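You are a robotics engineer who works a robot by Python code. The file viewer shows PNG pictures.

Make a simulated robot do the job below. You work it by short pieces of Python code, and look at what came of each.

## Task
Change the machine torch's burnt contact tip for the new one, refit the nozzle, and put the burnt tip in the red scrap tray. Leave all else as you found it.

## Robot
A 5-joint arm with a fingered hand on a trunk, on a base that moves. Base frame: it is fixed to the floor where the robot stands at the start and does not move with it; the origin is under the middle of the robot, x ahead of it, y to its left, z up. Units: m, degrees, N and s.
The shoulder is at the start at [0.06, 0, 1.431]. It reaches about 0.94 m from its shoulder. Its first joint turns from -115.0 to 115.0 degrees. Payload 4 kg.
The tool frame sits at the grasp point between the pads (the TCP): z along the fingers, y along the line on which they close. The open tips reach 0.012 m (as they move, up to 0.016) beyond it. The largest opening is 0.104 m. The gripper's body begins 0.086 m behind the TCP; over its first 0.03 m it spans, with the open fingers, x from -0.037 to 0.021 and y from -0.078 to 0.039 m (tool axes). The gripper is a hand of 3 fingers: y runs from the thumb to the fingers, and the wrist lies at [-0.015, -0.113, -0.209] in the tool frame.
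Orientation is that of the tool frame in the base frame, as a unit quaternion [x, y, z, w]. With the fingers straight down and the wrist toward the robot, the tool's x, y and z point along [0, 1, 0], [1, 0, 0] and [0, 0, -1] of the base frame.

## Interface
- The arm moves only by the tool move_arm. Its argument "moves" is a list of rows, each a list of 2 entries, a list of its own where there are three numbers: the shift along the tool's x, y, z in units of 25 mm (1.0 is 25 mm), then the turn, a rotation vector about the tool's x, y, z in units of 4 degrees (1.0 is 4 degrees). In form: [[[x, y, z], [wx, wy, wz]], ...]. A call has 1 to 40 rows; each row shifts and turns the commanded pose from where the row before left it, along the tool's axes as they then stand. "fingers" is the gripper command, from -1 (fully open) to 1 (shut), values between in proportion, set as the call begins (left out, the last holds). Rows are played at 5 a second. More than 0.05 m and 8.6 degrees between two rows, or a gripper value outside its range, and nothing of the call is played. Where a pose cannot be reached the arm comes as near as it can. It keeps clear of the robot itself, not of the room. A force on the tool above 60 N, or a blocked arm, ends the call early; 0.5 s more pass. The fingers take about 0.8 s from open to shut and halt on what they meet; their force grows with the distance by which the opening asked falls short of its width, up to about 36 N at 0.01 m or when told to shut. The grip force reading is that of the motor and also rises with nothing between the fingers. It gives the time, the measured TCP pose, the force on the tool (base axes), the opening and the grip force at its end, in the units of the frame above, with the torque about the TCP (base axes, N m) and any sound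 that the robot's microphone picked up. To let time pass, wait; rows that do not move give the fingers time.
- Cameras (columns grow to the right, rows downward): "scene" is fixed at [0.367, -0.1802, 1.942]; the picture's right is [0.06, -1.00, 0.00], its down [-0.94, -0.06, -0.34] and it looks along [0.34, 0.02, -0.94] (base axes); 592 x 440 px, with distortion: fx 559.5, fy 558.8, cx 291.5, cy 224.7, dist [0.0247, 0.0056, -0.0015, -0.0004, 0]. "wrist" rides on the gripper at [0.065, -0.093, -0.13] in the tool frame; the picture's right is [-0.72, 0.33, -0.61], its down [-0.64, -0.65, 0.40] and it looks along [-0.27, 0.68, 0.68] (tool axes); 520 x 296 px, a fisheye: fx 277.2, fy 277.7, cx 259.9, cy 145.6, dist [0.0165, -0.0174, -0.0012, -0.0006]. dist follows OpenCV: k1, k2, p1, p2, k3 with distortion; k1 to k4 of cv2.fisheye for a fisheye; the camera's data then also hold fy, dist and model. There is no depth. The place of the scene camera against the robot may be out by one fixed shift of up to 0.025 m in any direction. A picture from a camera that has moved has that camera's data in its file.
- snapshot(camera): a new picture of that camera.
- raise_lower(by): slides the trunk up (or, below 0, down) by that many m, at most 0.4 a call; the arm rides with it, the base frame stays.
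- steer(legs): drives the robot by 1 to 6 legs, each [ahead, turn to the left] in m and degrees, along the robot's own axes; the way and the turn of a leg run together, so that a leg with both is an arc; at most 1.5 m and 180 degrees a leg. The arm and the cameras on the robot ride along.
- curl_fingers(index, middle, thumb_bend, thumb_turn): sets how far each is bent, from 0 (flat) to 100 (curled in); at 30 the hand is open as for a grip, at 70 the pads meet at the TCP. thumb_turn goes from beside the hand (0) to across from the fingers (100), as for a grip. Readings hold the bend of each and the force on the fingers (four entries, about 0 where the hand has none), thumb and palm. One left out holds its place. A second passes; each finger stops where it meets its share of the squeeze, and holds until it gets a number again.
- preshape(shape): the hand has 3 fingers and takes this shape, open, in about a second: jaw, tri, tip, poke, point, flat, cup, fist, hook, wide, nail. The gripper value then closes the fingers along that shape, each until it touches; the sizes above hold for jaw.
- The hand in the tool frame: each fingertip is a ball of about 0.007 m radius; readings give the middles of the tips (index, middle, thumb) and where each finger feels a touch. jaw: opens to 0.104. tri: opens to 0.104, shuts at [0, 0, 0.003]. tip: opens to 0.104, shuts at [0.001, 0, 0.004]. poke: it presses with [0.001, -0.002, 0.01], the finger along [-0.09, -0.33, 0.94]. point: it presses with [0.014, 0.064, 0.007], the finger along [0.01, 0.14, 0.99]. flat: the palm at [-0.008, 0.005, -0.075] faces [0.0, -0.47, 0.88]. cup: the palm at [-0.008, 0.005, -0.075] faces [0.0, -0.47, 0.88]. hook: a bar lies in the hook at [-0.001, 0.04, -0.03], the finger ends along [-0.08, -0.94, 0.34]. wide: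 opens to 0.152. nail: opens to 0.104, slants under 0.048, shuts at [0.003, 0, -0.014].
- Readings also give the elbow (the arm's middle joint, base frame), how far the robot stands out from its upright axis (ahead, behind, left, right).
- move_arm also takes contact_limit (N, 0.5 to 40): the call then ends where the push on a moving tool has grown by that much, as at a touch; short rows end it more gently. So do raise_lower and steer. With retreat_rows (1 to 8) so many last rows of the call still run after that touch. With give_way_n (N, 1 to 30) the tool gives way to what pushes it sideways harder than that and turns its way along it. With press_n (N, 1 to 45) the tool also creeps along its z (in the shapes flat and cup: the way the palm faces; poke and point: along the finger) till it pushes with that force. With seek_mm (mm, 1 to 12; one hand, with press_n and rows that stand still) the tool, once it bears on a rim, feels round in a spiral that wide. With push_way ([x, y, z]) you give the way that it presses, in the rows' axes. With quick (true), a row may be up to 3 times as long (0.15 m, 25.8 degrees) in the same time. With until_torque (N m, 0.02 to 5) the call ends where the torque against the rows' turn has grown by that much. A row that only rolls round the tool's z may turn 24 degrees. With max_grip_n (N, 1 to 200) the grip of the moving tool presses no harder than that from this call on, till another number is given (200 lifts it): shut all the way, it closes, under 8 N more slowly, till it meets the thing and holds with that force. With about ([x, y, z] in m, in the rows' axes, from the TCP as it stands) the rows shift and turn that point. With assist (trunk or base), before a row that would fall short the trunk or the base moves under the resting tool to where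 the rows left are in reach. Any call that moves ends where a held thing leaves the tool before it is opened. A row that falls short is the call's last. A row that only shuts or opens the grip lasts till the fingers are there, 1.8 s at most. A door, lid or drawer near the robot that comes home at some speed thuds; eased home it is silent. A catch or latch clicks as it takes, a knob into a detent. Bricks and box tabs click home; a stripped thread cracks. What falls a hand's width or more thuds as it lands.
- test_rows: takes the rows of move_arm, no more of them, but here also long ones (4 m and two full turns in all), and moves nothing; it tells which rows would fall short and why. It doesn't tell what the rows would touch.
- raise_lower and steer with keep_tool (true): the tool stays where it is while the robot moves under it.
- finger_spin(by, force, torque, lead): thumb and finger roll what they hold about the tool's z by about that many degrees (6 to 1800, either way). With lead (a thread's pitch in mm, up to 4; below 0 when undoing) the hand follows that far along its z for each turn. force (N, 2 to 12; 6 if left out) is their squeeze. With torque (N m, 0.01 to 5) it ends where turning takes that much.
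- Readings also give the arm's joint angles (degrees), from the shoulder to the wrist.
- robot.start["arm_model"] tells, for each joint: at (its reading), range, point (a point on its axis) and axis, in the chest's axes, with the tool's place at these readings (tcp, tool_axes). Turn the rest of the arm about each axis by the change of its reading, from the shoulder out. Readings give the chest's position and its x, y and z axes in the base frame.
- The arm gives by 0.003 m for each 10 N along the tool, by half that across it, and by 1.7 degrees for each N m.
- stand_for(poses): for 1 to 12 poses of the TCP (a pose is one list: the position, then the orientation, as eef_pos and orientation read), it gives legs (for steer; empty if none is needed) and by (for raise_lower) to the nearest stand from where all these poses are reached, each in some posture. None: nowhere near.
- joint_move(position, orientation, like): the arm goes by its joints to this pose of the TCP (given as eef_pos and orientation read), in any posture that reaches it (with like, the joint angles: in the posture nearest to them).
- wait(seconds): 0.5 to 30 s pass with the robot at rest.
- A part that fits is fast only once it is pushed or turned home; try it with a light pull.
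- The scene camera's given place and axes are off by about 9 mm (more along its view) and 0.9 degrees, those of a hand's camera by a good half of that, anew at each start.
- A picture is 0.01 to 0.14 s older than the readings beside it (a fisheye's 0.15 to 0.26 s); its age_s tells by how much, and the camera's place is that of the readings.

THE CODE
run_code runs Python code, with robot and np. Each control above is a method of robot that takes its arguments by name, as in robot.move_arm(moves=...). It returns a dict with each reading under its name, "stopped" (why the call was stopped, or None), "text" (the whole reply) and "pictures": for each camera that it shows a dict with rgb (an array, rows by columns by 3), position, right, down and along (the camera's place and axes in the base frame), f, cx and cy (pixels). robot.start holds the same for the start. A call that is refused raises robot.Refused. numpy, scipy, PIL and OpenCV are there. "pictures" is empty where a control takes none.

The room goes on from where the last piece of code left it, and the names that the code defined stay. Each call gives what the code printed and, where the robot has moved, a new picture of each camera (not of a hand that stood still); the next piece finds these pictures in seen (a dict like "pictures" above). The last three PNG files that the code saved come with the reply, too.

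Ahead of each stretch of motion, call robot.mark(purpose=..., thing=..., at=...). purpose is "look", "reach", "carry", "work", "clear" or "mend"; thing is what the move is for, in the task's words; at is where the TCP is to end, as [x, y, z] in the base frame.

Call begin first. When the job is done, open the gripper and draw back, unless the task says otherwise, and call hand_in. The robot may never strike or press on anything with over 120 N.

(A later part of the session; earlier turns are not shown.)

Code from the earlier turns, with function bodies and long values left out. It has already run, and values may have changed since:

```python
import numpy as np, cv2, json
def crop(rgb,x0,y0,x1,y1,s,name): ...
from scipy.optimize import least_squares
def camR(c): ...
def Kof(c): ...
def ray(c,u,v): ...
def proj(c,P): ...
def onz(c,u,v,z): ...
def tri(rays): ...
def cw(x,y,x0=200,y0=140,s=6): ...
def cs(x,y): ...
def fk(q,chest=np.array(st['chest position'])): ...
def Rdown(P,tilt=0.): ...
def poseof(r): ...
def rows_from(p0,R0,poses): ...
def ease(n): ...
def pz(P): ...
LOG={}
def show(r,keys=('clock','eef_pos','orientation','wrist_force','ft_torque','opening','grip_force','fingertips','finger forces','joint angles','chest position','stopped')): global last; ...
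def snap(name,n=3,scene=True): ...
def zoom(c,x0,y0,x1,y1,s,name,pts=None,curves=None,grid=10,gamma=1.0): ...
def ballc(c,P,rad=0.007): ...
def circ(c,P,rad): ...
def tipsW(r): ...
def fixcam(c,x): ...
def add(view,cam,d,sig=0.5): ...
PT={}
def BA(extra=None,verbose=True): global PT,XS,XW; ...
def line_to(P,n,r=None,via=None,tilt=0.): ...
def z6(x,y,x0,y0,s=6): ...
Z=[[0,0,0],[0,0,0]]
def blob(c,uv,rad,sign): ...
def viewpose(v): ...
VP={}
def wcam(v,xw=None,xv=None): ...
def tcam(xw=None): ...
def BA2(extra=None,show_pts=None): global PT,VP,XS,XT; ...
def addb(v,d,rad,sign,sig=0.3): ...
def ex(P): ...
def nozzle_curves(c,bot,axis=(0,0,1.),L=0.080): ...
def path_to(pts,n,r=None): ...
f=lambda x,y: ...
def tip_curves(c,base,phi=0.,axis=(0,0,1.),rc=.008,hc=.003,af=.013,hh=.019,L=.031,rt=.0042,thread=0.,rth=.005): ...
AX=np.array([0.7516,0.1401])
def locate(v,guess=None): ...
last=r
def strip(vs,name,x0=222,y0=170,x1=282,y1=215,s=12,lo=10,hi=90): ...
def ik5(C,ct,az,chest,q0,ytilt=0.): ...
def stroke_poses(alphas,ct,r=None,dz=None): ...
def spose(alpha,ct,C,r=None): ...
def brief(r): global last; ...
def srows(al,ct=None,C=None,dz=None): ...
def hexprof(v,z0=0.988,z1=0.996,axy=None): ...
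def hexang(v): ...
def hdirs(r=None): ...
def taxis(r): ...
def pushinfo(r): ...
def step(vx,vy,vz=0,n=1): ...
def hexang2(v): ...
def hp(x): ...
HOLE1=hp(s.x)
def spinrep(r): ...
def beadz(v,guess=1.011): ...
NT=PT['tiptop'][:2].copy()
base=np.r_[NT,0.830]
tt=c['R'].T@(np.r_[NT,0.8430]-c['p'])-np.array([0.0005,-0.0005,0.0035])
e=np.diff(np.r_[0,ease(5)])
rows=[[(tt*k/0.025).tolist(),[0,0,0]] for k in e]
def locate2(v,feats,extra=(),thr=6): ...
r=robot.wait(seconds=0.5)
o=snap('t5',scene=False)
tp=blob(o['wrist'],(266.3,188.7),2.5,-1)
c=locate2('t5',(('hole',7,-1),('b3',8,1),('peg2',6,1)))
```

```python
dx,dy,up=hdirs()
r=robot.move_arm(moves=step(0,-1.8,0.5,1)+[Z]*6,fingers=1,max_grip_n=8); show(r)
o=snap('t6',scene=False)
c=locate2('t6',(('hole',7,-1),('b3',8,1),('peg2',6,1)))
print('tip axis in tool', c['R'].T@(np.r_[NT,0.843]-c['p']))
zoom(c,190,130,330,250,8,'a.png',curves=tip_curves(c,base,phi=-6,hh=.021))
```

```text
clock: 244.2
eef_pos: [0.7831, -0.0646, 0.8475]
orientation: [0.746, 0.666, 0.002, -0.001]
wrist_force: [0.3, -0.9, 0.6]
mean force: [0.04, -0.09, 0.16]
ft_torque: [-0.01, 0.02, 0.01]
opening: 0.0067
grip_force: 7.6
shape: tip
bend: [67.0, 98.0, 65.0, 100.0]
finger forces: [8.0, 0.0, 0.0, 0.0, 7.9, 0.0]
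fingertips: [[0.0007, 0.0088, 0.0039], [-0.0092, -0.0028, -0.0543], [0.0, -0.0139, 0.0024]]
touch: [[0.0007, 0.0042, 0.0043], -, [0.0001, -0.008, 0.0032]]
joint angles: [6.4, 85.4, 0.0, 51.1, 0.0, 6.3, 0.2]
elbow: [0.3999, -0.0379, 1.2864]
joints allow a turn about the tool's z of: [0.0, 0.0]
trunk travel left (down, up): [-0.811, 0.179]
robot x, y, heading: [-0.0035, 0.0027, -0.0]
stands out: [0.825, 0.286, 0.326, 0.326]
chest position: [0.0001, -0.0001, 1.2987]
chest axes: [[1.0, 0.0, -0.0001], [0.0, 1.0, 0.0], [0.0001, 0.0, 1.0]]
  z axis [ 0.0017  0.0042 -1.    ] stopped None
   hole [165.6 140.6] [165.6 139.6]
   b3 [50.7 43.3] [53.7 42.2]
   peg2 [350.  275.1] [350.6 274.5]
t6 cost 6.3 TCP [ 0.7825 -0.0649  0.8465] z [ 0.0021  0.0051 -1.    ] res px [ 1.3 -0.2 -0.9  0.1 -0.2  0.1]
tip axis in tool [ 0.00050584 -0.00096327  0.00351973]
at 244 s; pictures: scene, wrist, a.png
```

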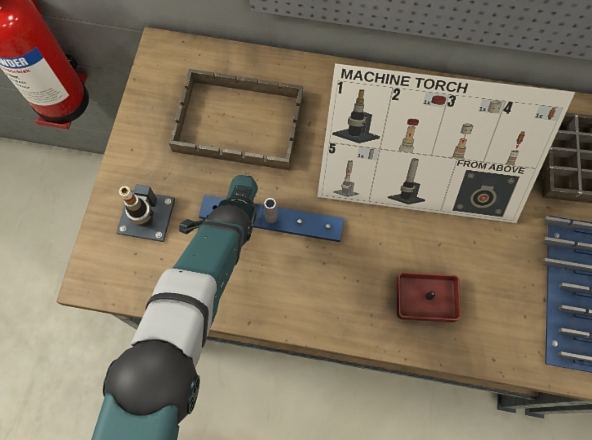

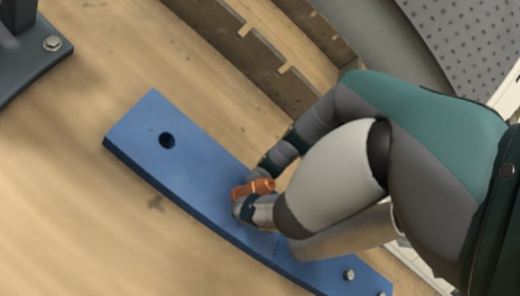

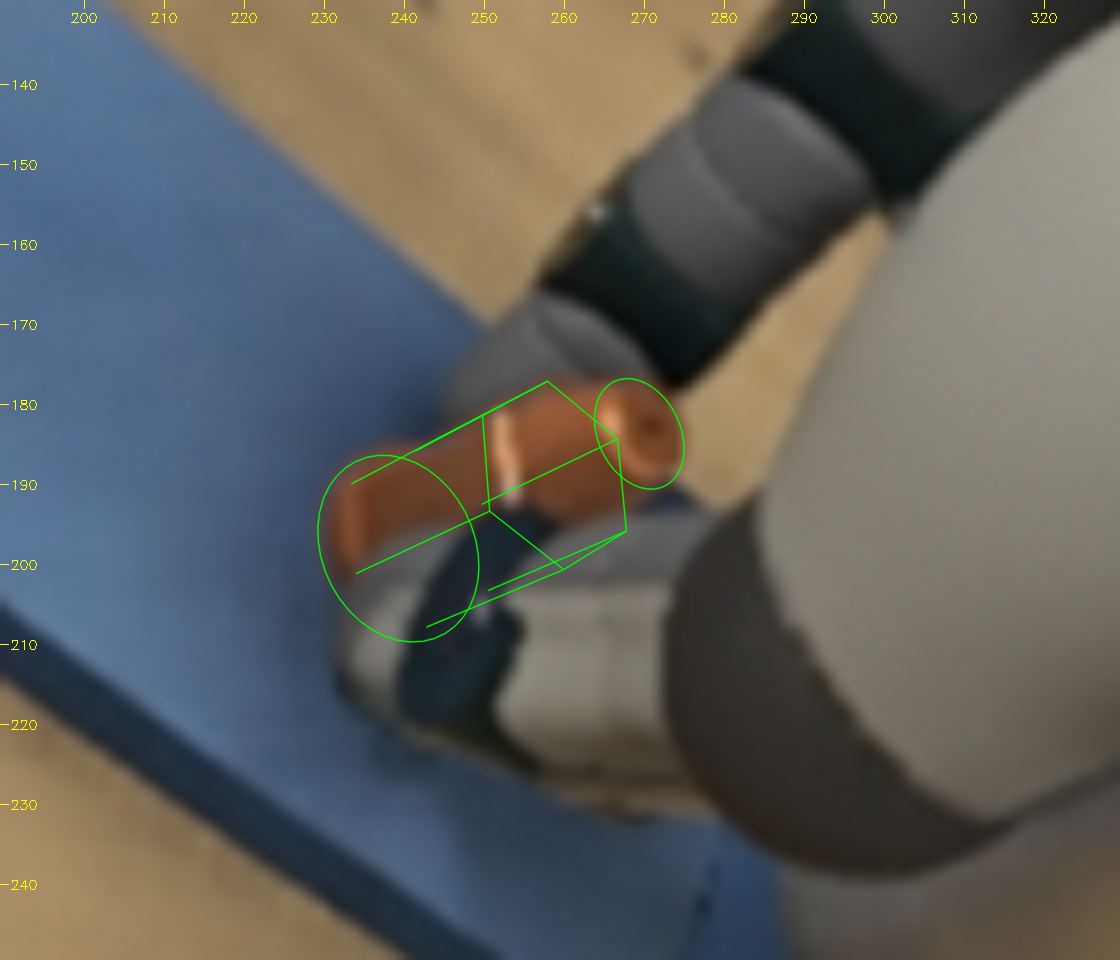

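```python
robot.mark(purpose='carry',thing='new contact tip',at=[float(AX[0]),float(AX[1]),1.004])
dx,dy,up=hdirs()
r=robot.move_arm(moves=step(0,0,3,1)+step(0,0,12,3)+step(0,0,20,3)+[Z],contact_limit=6); show(r)
o=snap('t7',scene=False)
zoom(o['wrist'],190,130,330,250,8,'a.png')
```

```text
clock: 246.2
eef_pos: [0.7829, -0.0645, 0.8815]
orientation: [0.746, 0.666, 0.002, -0.001]
wrist_force: [0.0, 0.1, 0.0]
ft_torque: [-0.01, -0.01, -0.01]
opening: 0.0067
grip_force: 8.0
shape: tip
bend: [67.0, 100.0, 65.0, 100.0]
finger forces: [8.0, 0.1, 0.0, 0.0, 8.0, 0.0]
fingertips: [[0.0007, 0.0088, 0.0039], [-0.0096, -0.0032, -0.0577], [0.0, -0.0139, 0.0024]]
touch: [[0.0013, 0.0043, 0.0034], -, [-0.0004, -0.0082, 0.0024]]
joint angles: [6.3, 79.7, 0.0, 56.8, 0.0, 6.4, 0.2]
elbow: [0.3981, -0.036, 1.3218]
joints allow a turn about the tool's z of: [0.0, 0.0]
trunk travel left (down, up): [-0.811, 0.179]
robot x, y, heading: [-0.0035, 0.0027, -0.0]
stands out: [0.826, 0.286, 0.326, 0.326]
chest position: [0.0001, -0.0001, 1.2986]
chest axes: [[1.0, 0.0, 0.0], [0.0, 1.0, -0.0001], [0.0, 0.0001, 1.0]]
  z axis [ 0.0017  0.0042 -1.    ] stopped None
at 246 s; pictures: scene, wrist, a.png
```

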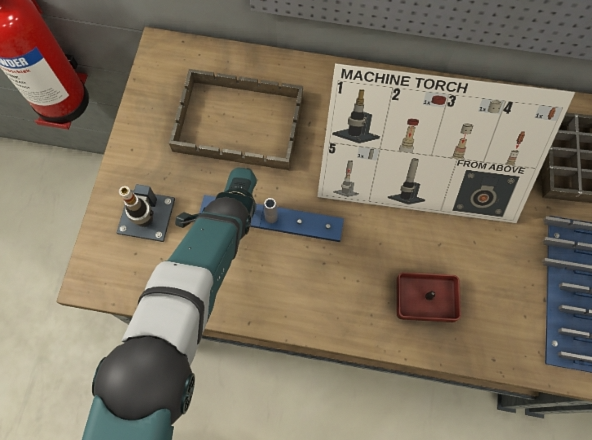

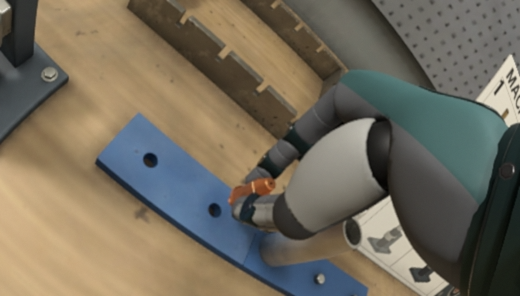

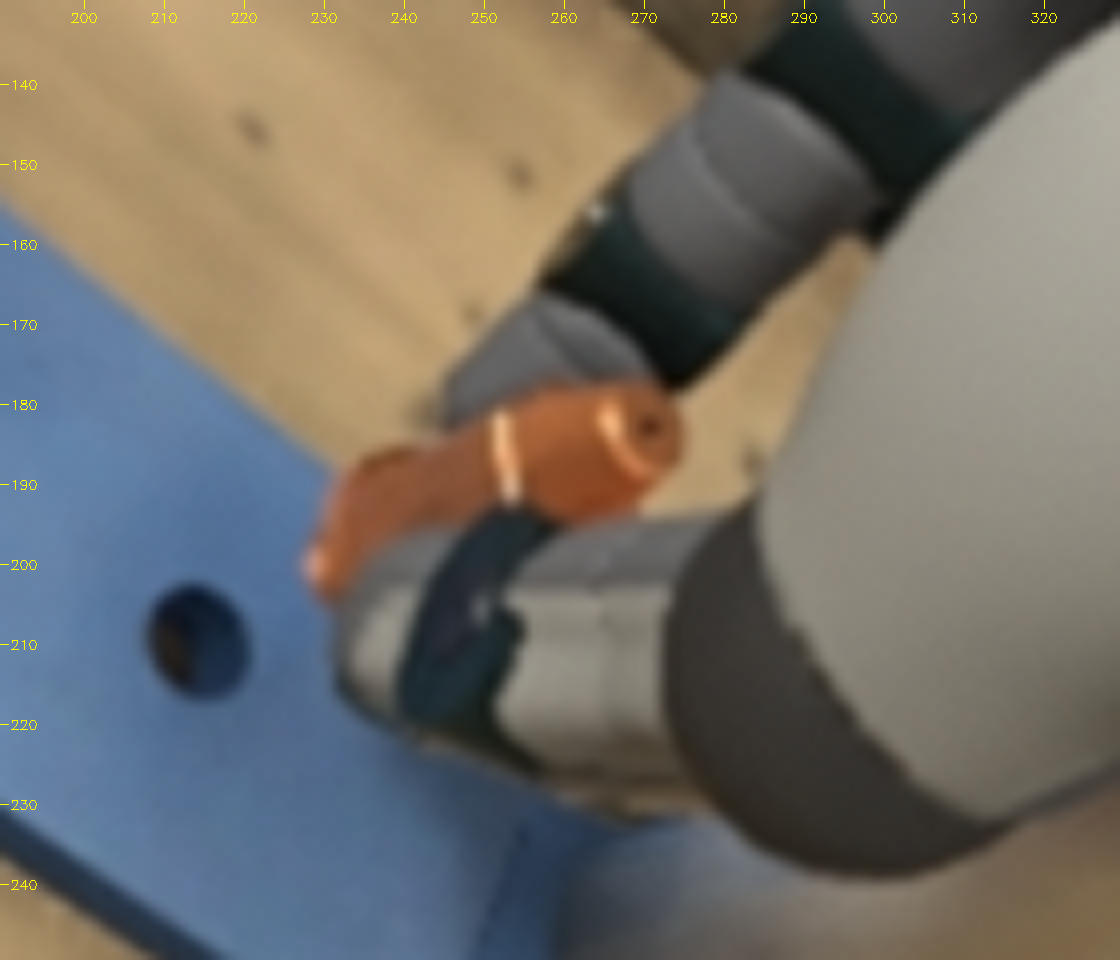

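```python
TIPT=np.array([0.0003,-0.0015,0.])
Rt=Rdown([*AX,1.0])
Pt=np.r_[AX,1.019]-Rt@TIPT
p0,_=poseof(last)
rows=path_to([[p0[0],p0[1],0.99],[0.772,0.0,1.06],[Pt[0],Pt[1]-0.01,1.075],Pt],15)+[Z,Z]
for p,R in path_to.poses: print(p.round(3), round(np.hypot(*(p[:2]-AX)),3))
r=robot.move_arm(moves=rows); brief(r); print(r['eef_pos'])
o=snap('t8')
c=locate('t8')
print('hole in tool',c['R'].T@(np.r_[AX,0.981]-c['p']))
tb=c['p']+c['R']@np.array([TIPT[0],TIPT[1],0.0165])
zoom(c,180,140,300,240,9,'a.png',curves=tip_curves(c,tb,phi=11,hh=.021,thread=.010,rth=.004)+[proj(c,circ(np.r_[AX,0.981],0.0105)),proj(c,circ(np.r_[AX,0.981],0.005))])
zoom(c,180,140,300,240,9,'b.png')
```

```text
[ 0.783 -0.064  0.894] 0.207
[ 0.783 -0.063  0.91 ] 0.205
[ 0.782 -0.059  0.928] 0.202
[ 0.781 -0.053  0.949] 0.195
[ 0.779 -0.043  0.971] 0.185
[ 0.777 -0.028  0.993] 0.17
[ 0.774 -0.01   1.012] 0.151
[0.771 0.012 1.028] 0.129
[0.767 0.037 1.04 ] 0.105
[0.764 0.061 1.047] 0.08
[0.76  0.085 1.05 ] 0.056
[0.757 0.106 1.048] 0.034
[0.755 0.124 1.041] 0.016
[0.753 0.136 1.03 ] 0.005
[0.753 0.14  1.019] 0.002
249.7 F [-0.09, -0.17, -0.71] T [-0.01, -0.06, -0.02] op 0.0076 ff 7.7 0.0 7.7 tips [0.0007, 0.0088, 0.0039] [0.001, -0.0143, 0.0026]  None
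[0.7517, 0.1399, 1.0194]
t8 ['b1', 'b2', 'b4', 'sp1', 'sp2', 'hole'] cost 0.5 TCP [0.7525 0.1394 1.0196] z [-7.0e-04 -2.7e-03 -1.0e+00]
hole in tool [ 0.00098918 -0.00073788  0.03857244]
Traceback (most recent call last):
  File "code84", line 12, in <module>
    zoom(c,180,140,300,240,9,'a.png',curves=tip_curves(c,tb,phi=11,hh=.021,thread=.010,rth=.004)+[proj(c,circ(np.r_[AX,0.981],0.0105)),proj(c,circ(np.r_[AX,0.981],0.005))])
                                                                                                         ~~~~^^^^^^^^^^^^^^^^^^^^^^^^
TypeError: circ() missing 1 required positional argument: 'rad'
at 250 s; pictures: scene, wrist
```

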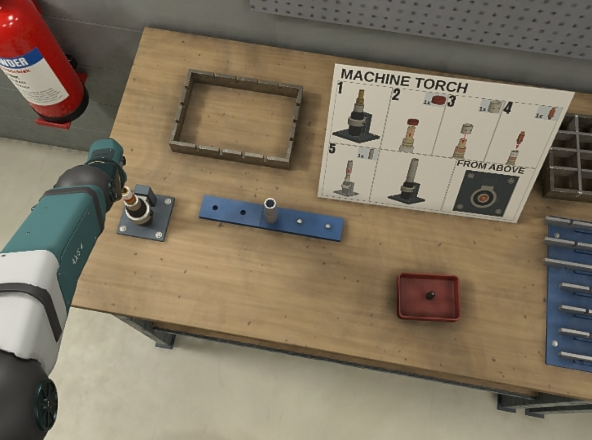

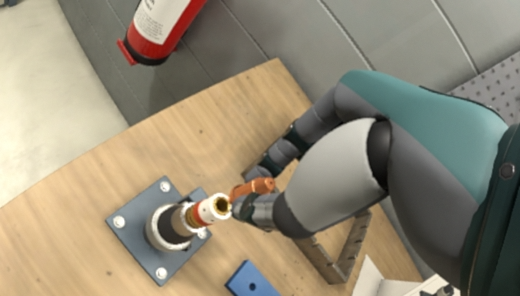

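```python
zoom(c,190,160,290,235,11,'a.png',curves=tip_curves(c,tb,phi=11,hh=.021,thread=.010,rth=.004)+[circ(c,np.r_[AX,0.981],0.0105),circ(c,np.r_[AX,0.981],0.005)])
zoom(c,190,160,290,235,11,'b.png')
cs_=tcam() if False else None
zoom(o['scene'],100,160,160,220,14,'c.png')
```

```text
at 250 s; pictures: a.png, b.png, c.png
```

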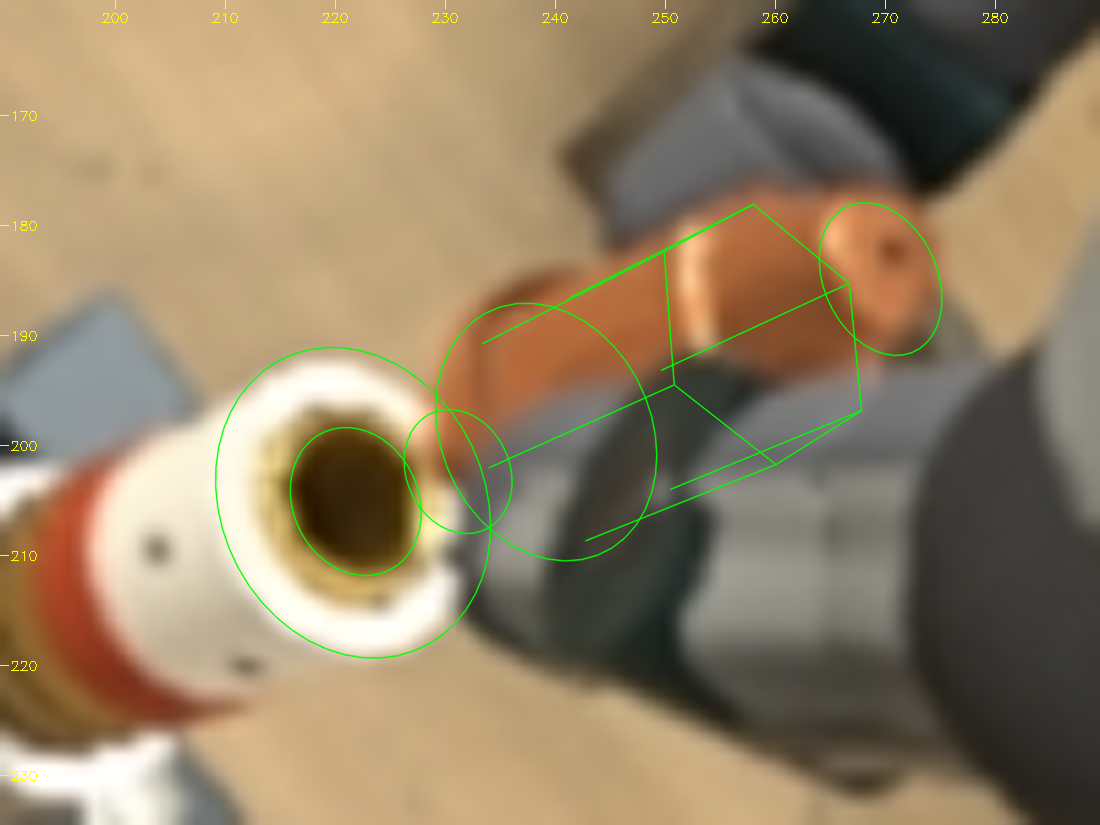

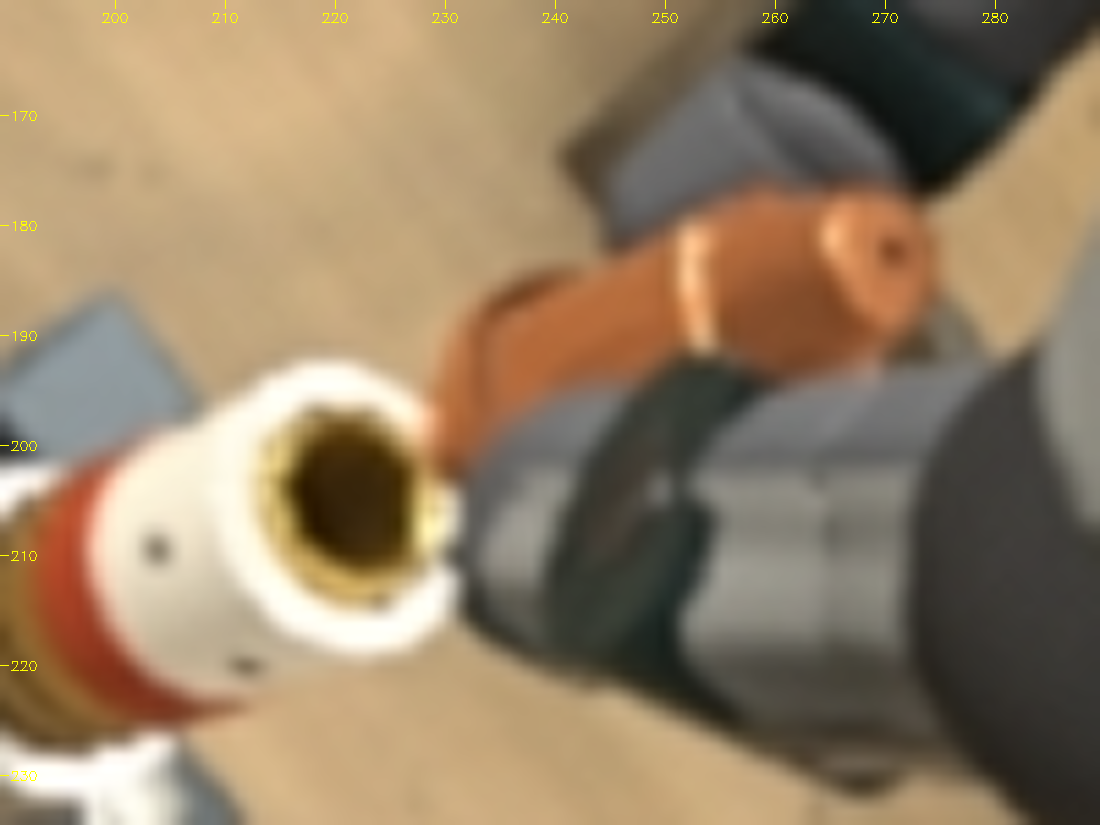

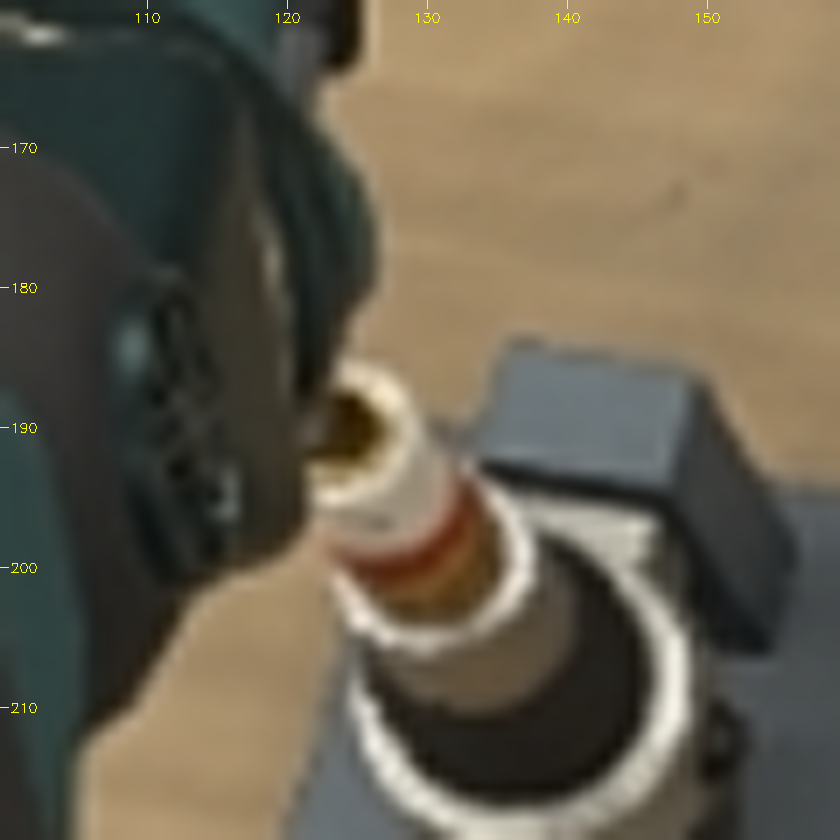

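```python
dx,dy,up=hdirs()
r=robot.move_arm(moves=step(0.6,-0.5,-8,2)+step(0,0,-12,8),contact_limit=2.5); show(r)
r=robot.wait(seconds=0.5); brief(r); print(r['eef_pos'])
o=snap('t9',scene=False)
c=locate('t9')
zoom(c,190,160,290,235,11,'b.png')
zoom(c,190,160,290,235,11,'a.png',curves=tip_curves(c,np.r_[AX,0.987],phi=11,hh=.021)+[circ(c,np.r_[AX,0.981],0.0105)])
```

```text
clock: 252.2
eef_pos: [0.7539, 0.1393, 1.0012]
orientation: [0.641, 0.768, -0.001, 0.0]
wrist_force: [1.3, -2.0, -0.8]
ft_torque: [0.0, -0.02, -0.03]
opening: 0.0076
grip_force: 7.7
shape: tip
bend: [67.0, 100.0, 66.0, 100.0]
finger forces: [8.1, 0.0, 0.0, 0.1, 6.8, 0.1]
fingertips: [[0.0007, 0.0088, 0.0039], [-0.0088, -0.0013, -0.0589], [-0.0003, -0.0132, 0.0035]]
touch: [[0.0003, 0.0049, 0.0037], -, [0.0009, -0.0079, 0.0033]]
joint angles: [-10.2, 60.6, 0.0, 73.7, 0.0, 8.8, -0.2]
elbow: [0.371, 0.0563, 1.4328]
joints allow a turn about the tool's z of: [0.0, 0.0]
trunk travel left (down, up): [-0.811, 0.179]
robot x, y, heading: [-0.0035, 0.0027, -0.0]
stands out: [0.799, 0.286, 0.326, 0.326]
chest position: [0.0003, -0.0002, 1.2986]
chest axes: [[1.0, -0.0001, -0.0002], [0.0001, 1.0, 0.0], [0.0002, 0.0, 1.0]]
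stopped in row 10: the force on the tool changed by as much as was asked; the commanded pose now lies on the row's line, as far along as the tool got
  z axis [-0.0013 -0.0015 -1.    ] stopped stopped in row 10: the force on the tool changed by as much as was asked; the commanded pose now lies on the row's line, as far along as the tool got
252.7 F [2.23, -2.66, -1.25] T [-0.03, -0.03, -0.01] op 0.0077 ff 8.0 0.0 6.7 tips [0.0007, 0.0088, 0.0039] [0.0005, -0.0128, 0.0033]  None
[0.7538, 0.1394, 1.0013]
t9 ['b1', 'b2', 'b4', 'sp1', 'sp2', 'hole'] cost 1.0 TCP [0.7532 0.1396 1.0018] z [-1.e-03 -5.e-04 -1.e+00]
at 253 s; pictures: scene, wrist, b.png, a.png
```

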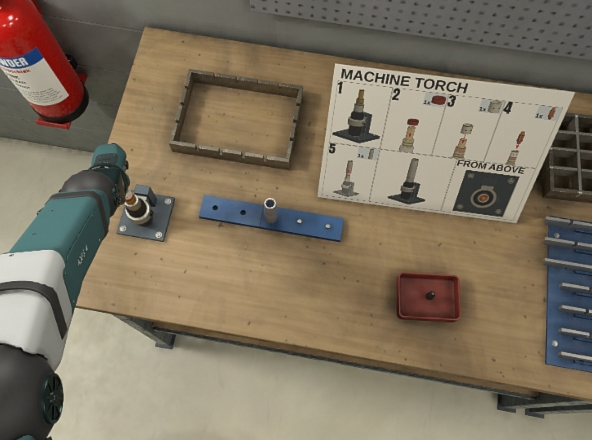

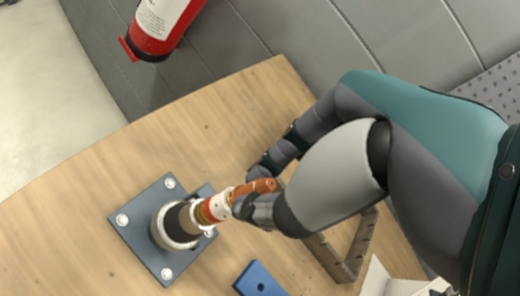

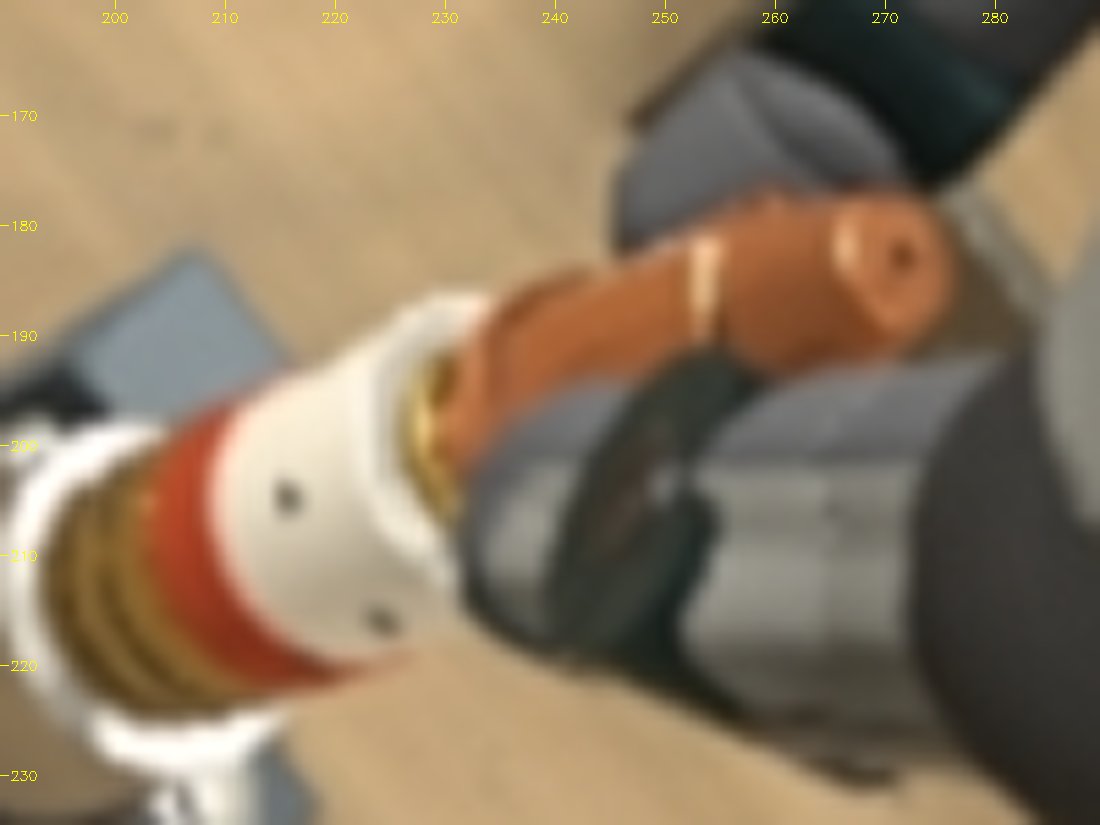

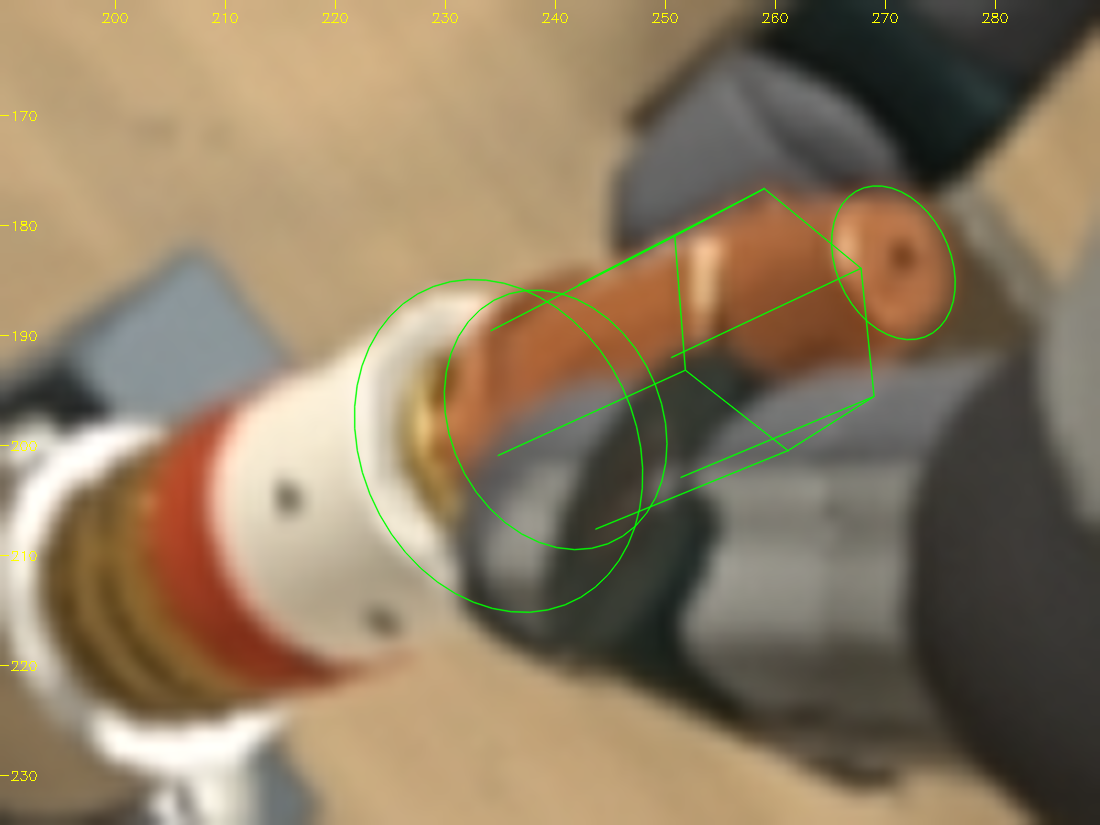

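```python
robot.mark(purpose='work',thing='new contact tip',at=[float(AX[0]),float(AX[1]),0.998])
r=robot.finger_spin(by=380,force=8); spinrep(r)
o=snap('t10',scene=False)
c=locate('t10')
def topz(v):
    c=wcam(v); g=np.asarray(c['rgb'],float).mean(2)
    zs=np.linspace(1.005,1.025,201); uv=proj(c,[np.r_[AX,z] for z in zs])
    gs=cv2.GaussianBlur(g,(0,0),0.8)-cv2.GaussianBlur(g,(0,0),2.5)
    best=None
    for (u,v_) in uv[::10]:
        for du in range(-2,3):
            for dv in range(-3,4):
                x,y=int(round(u))+du,int(round(v_))+dv
                rr=np.asarray(c['rgb'],float)[y-3:y+4,x-3:x+4].reshape(-1,3)
                if (rr[:,0]>1.25*rr[:,2]).mean()>.9 and (best is None or gs[y,x]<best[0]): best=(gs[y,x],x,y)
    _,x,y=best; w=np.clip(-gs[y-1:y+2,x-1:x+2],0,None); yy,xx=np.mgrid[y-1:y+2,x-1:x+2]; b=np.array([(w*xx).sum(),(w*yy).sum()])/w.sum()
    e=np.linalg.norm(uv-b,axis=1); print('   ',v,'bore at',b.round(1),'top z',zs[e.argmin()].round(4),'miss',e.min().round(1)); return zs[e.argmin()]
topz('t9');topz('t10')
zoom(c,190,160,290,235,11,'b.png')
```

```text
271.3 F [-0.8, -0.3, 0.5] T [-0.01, -0.02, 0.0] op 0.0181 ff 0.0 0.0 0.0 tips [0.0037, 0.0145, 0.0035] [-0.0017, -0.017, 0.0025]  None
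    ['fingers rolled: 381.0', 'strokes: 9']
t10 ['b1', 'b2', 'b4', 'sp1', 'sp2', 'hole'] cost 1.2 TCP [0.753  0.1409 1.0024] z [-2.4e-03 -4.0e-04 -1.0e+00]
    t9 bore at [277.9 184.1] top z 1.0228 miss 3.8
    t10 bore at [276. 183.] top z 1.0218 miss 0.0
at 271 s; pictures: scene, wrist, b.png
```

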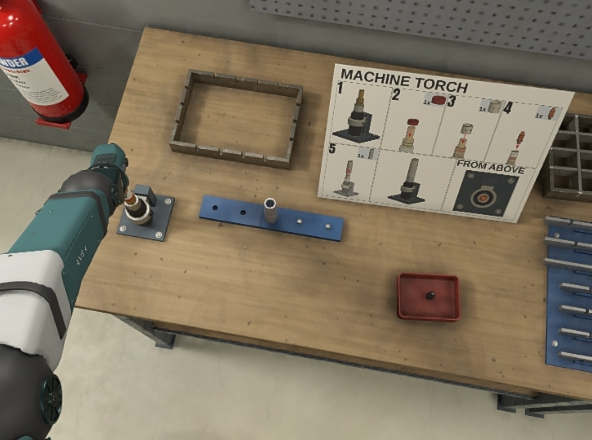

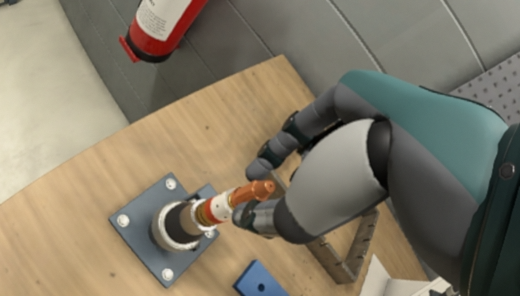

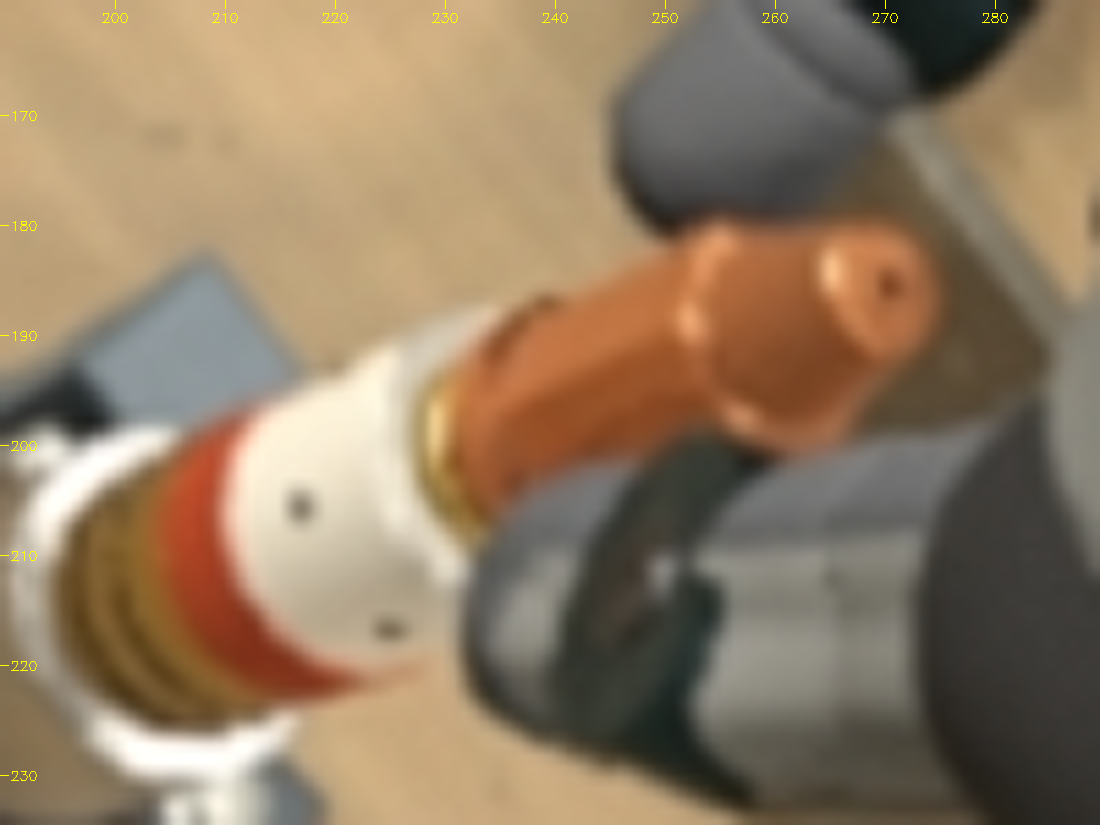

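```python
def sub(v,g,rad=2):
    im=np.asarray(LOG[v]['wrist']['rgb'],float).mean(2); gs=cv2.GaussianBlur(im,(0,0),0.7)-cv2.GaussianBlur(im,(0,0),2.0)
    x,y=int(round(g[0])),int(round(g[1])); w=gs[y-rad:y+rad+1,x-rad:x+rad+1]; j,i=np.unravel_index(w.argmin(),w.shape); x+=i-rad;y+=j-rad
    fx=(gs[y,x-1]-gs[y,x+1])/(2*(gs[y,x-1]-2*gs[y,x]+gs[y,x+1])); fy=(gs[y-1,x]-gs[y+1,x])/(2*(gs[y-1,x]-2*gs[y,x]+gs[y+1,x]))
    return np.array([x+fx,y+fy])
def topz(v,guess):
    c=wcam(v); h=sub(v,proj(c,HOLE1),3); off=h-proj(c,HOLE1)
    b=sub(v,proj(c,np.r_[AX,guess])+off,2)
    zs=np.linspace(1.0,1.03,301); e=np.linalg.norm(proj(c,[np.r_[AX,z] for z in zs])+off-b,axis=1)
    print('   ',v,'bore',b.round(1),'off',off.round(1),'top z',zs[e.argmin()].round(4),'miss',e.min().round(1)); return zs[e.argmin()]
topz('t9',1.018);topz('t10',1.016)
dx,dy,up=hdirs()
r=robot.move_arm(moves=step(-0.3,-0.8,-3,1),fingers=0.6); brief(r); print(r['eef_pos'])
r=robot.finger_spin(by=450,force=8); spinrep(r)
o=snap('t11',scene=False)
c=locate('t11'); topz('t11',1.0135)
zoom(c,190,160,290,235,11,'b.png')
```

```text
t9 bore [271.4 183. ] off [ 0.3 -0.3] top z 1.0182 miss 0.1
    t10 bore [270.2 185.5] off [ 0.4 -0.8] top z 1.0162 miss 0.4
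271.8 F [0.4, -0.2, -0.1] T [0.0, 0.0, -0.02] op 0.0211 ff 0.1 0.0 0.0 tips [0.0001, 0.0165, 0.0036] [0.0001, -0.0179, 0.0031]  None
[0.7522, 0.1407, 0.9989]
298.5 F [-0.18, -0.18, -0.05] T [-0.01, 0.0, 0.0] op 0.0198 ff 0.1 0.1 0.0 tips [0.0058, 0.015, 0.0041] [-0.0052, -0.0155, 0.0028]  None
    ['fingers rolled: 456.0', 'strokes: 12']
t11 ['b1', 'b2', 'b4', 'sp1', 'sp2', 'hole'] cost 0.6 TCP [0.7521 0.1403 0.999 ] z [-8.0e-04 -1.5e-03 -1.0e+00]
    t11 bore [270.7 183.8] off [-0.1 -0.4] top z 1.0135 miss 0.5
at 298 s; pictures: scene, wrist, b.png
```

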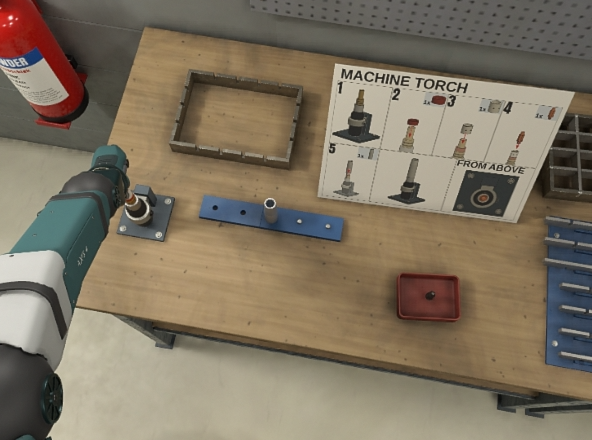

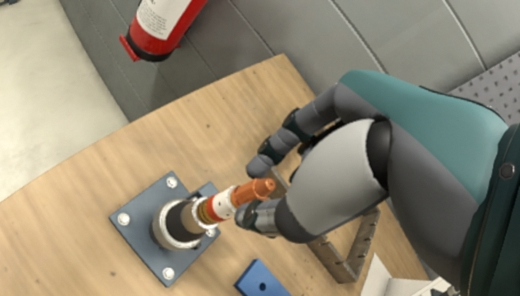

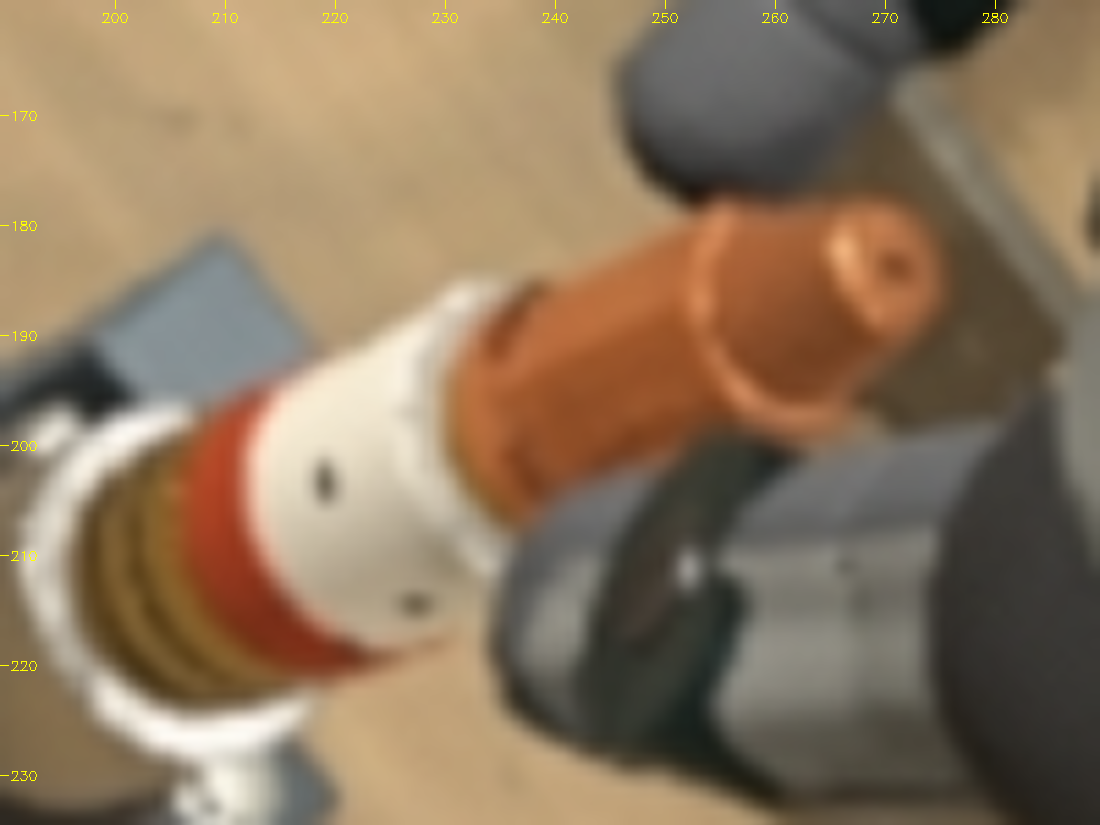

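```python
r=robot.finger_spin(by=400,force=12); spinrep(r); print(r['text'])
o=snap('t12',scene=False)
c=locate('t12'); topz('t12',1.012)
zoom(c,190,160,290,235,11,'b.png')
```

```text
317.7 F [0.68, -0.04, 0.1] T [-0.05, 0.01, 0.01] op 0.0194 ff 0.0 0.0 0.0 tips [0.0008, 0.0165, 0.0041] [0.0005, -0.0174, 0.0024]  it turns too hard, or the strokes slip, at about 0.20 N m
    ['fingers rolled: 288.0', 'strokes: 8', 'stopped: it turns too hard, or the strokes slip, at about 0.20 N m']
clock: 317.7
eef_pos: [0.7523, 0.1403, 0.9991]
orientation: [0.641, 0.768, -0.001, 0.0]
wrist_force: [0.8, 0.8, 0.7]
mean force: [0.68, -0.04, 0.1]
ft_torque: [-0.05, 0.01, 0.01]
opening: 0.0194
grip_force: 0.1
shape: tip
bend: [63.0, 96.0, 63.0, 100.0]
finger forces: [0.0, 0.0, 0.1, 0.0, 0.0, 0.0]
fingertips: [[0.0008, 0.0165, 0.0041], [-0.0085, -0.0034, -0.0504], [0.0005, -0.0174, 0.0024]]
joint angles: [-10.2, 60.7, 0.0, 73.9, 0.0, 8.5, -0.1]
elbow: [0.3691, 0.0591, 1.4317]
trunk travel left (down, up): [-0.811, 0.179]
robot x, y, heading: [-0.0035, 0.0027, -0.0]
stands out: [0.797, 0.286, 0.326, 0.326]
chest position: [0.0, -0.0002, 1.2987]
chest axes: [[1.0, -0.0004, 0.0], [0.0004, 1.0, 0.0], [0.0, 0.0, 1.0]]
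fingers rolled: 288.0
strokes: 8
stopped: it turns too hard, or the strokes slip, at about 0.20 N m
t12 ['b1', 'b2', 'b4', 'sp1', 'sp2', 'hole'] cost 1.4 TCP [0.752  0.1397 0.9992] z [-1.4e-03 -7.0e-04 -1.0e+00]
    t12 bore [268.9 183.8] off [ 0.5 -0.4] top z 1.0122 miss 0.3
at 318 s; pictures: scene, wrist, b.png
```

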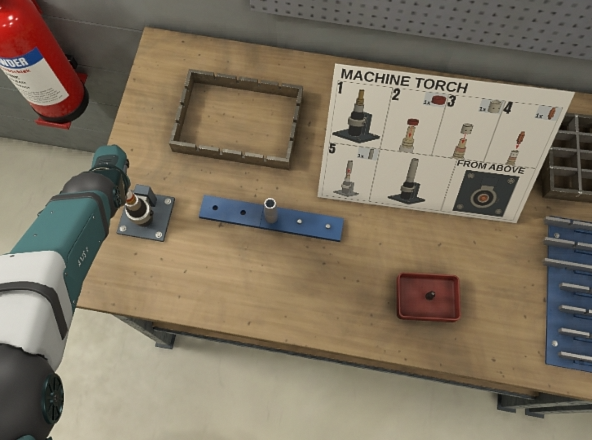

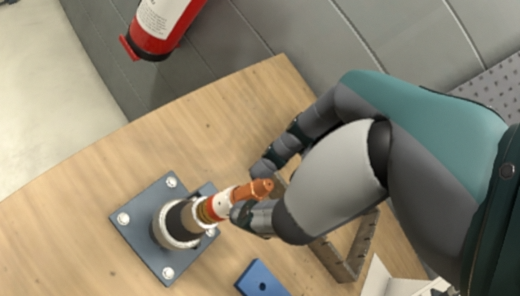

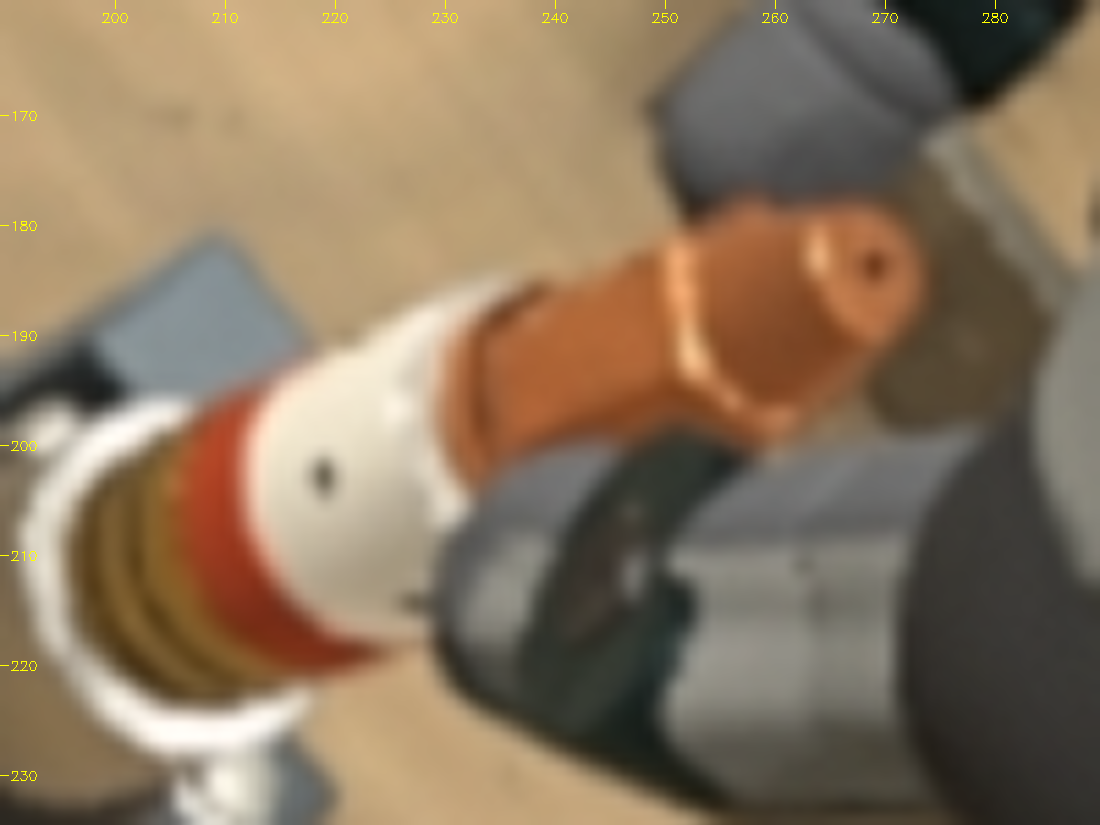

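```python
strip(['t9','t12','s16','s61'],'a.png',x0=215,y0=165,x1=285,y1=220,s=9,lo=10,hi=230)
for v in ('t9','t12','s15','s16'):
    try: print(v,hexang2(v))
    except Exception as e: print(v,e)
```

```text
    t9 edge 4.5 edge2 -4.2 sil hi 9.0 az~ 199.1 [110. 111. 107. 106. 108. 111. 109. 105. 106. 112. 100.  77.  61.]
t9 None
    t12 edge 4.4 edge2 -4.8 sil hi 9.0 az~ 198.2 [107. 115. 111. 110. 108. 108. 102.  83.  85. 101.  91.  64.  51.]
t12 None
    s15 edge 1.3 edge2 -5.0 sil hi 7.1 az~ 171.0 [57. 53. 49. 49. 49. 49. 49. 45. 36. 37. 39. 37. 46.]
s15 None
    s16 edge 1.4 edge2 -5.2 sil hi 6.8 az~ 171.0 [57. 49. 45. 46. 46. 45. 45. 42. 29. 29. 30. 29. 36.]
s16 None
at 318 s; pictures: a.png
```

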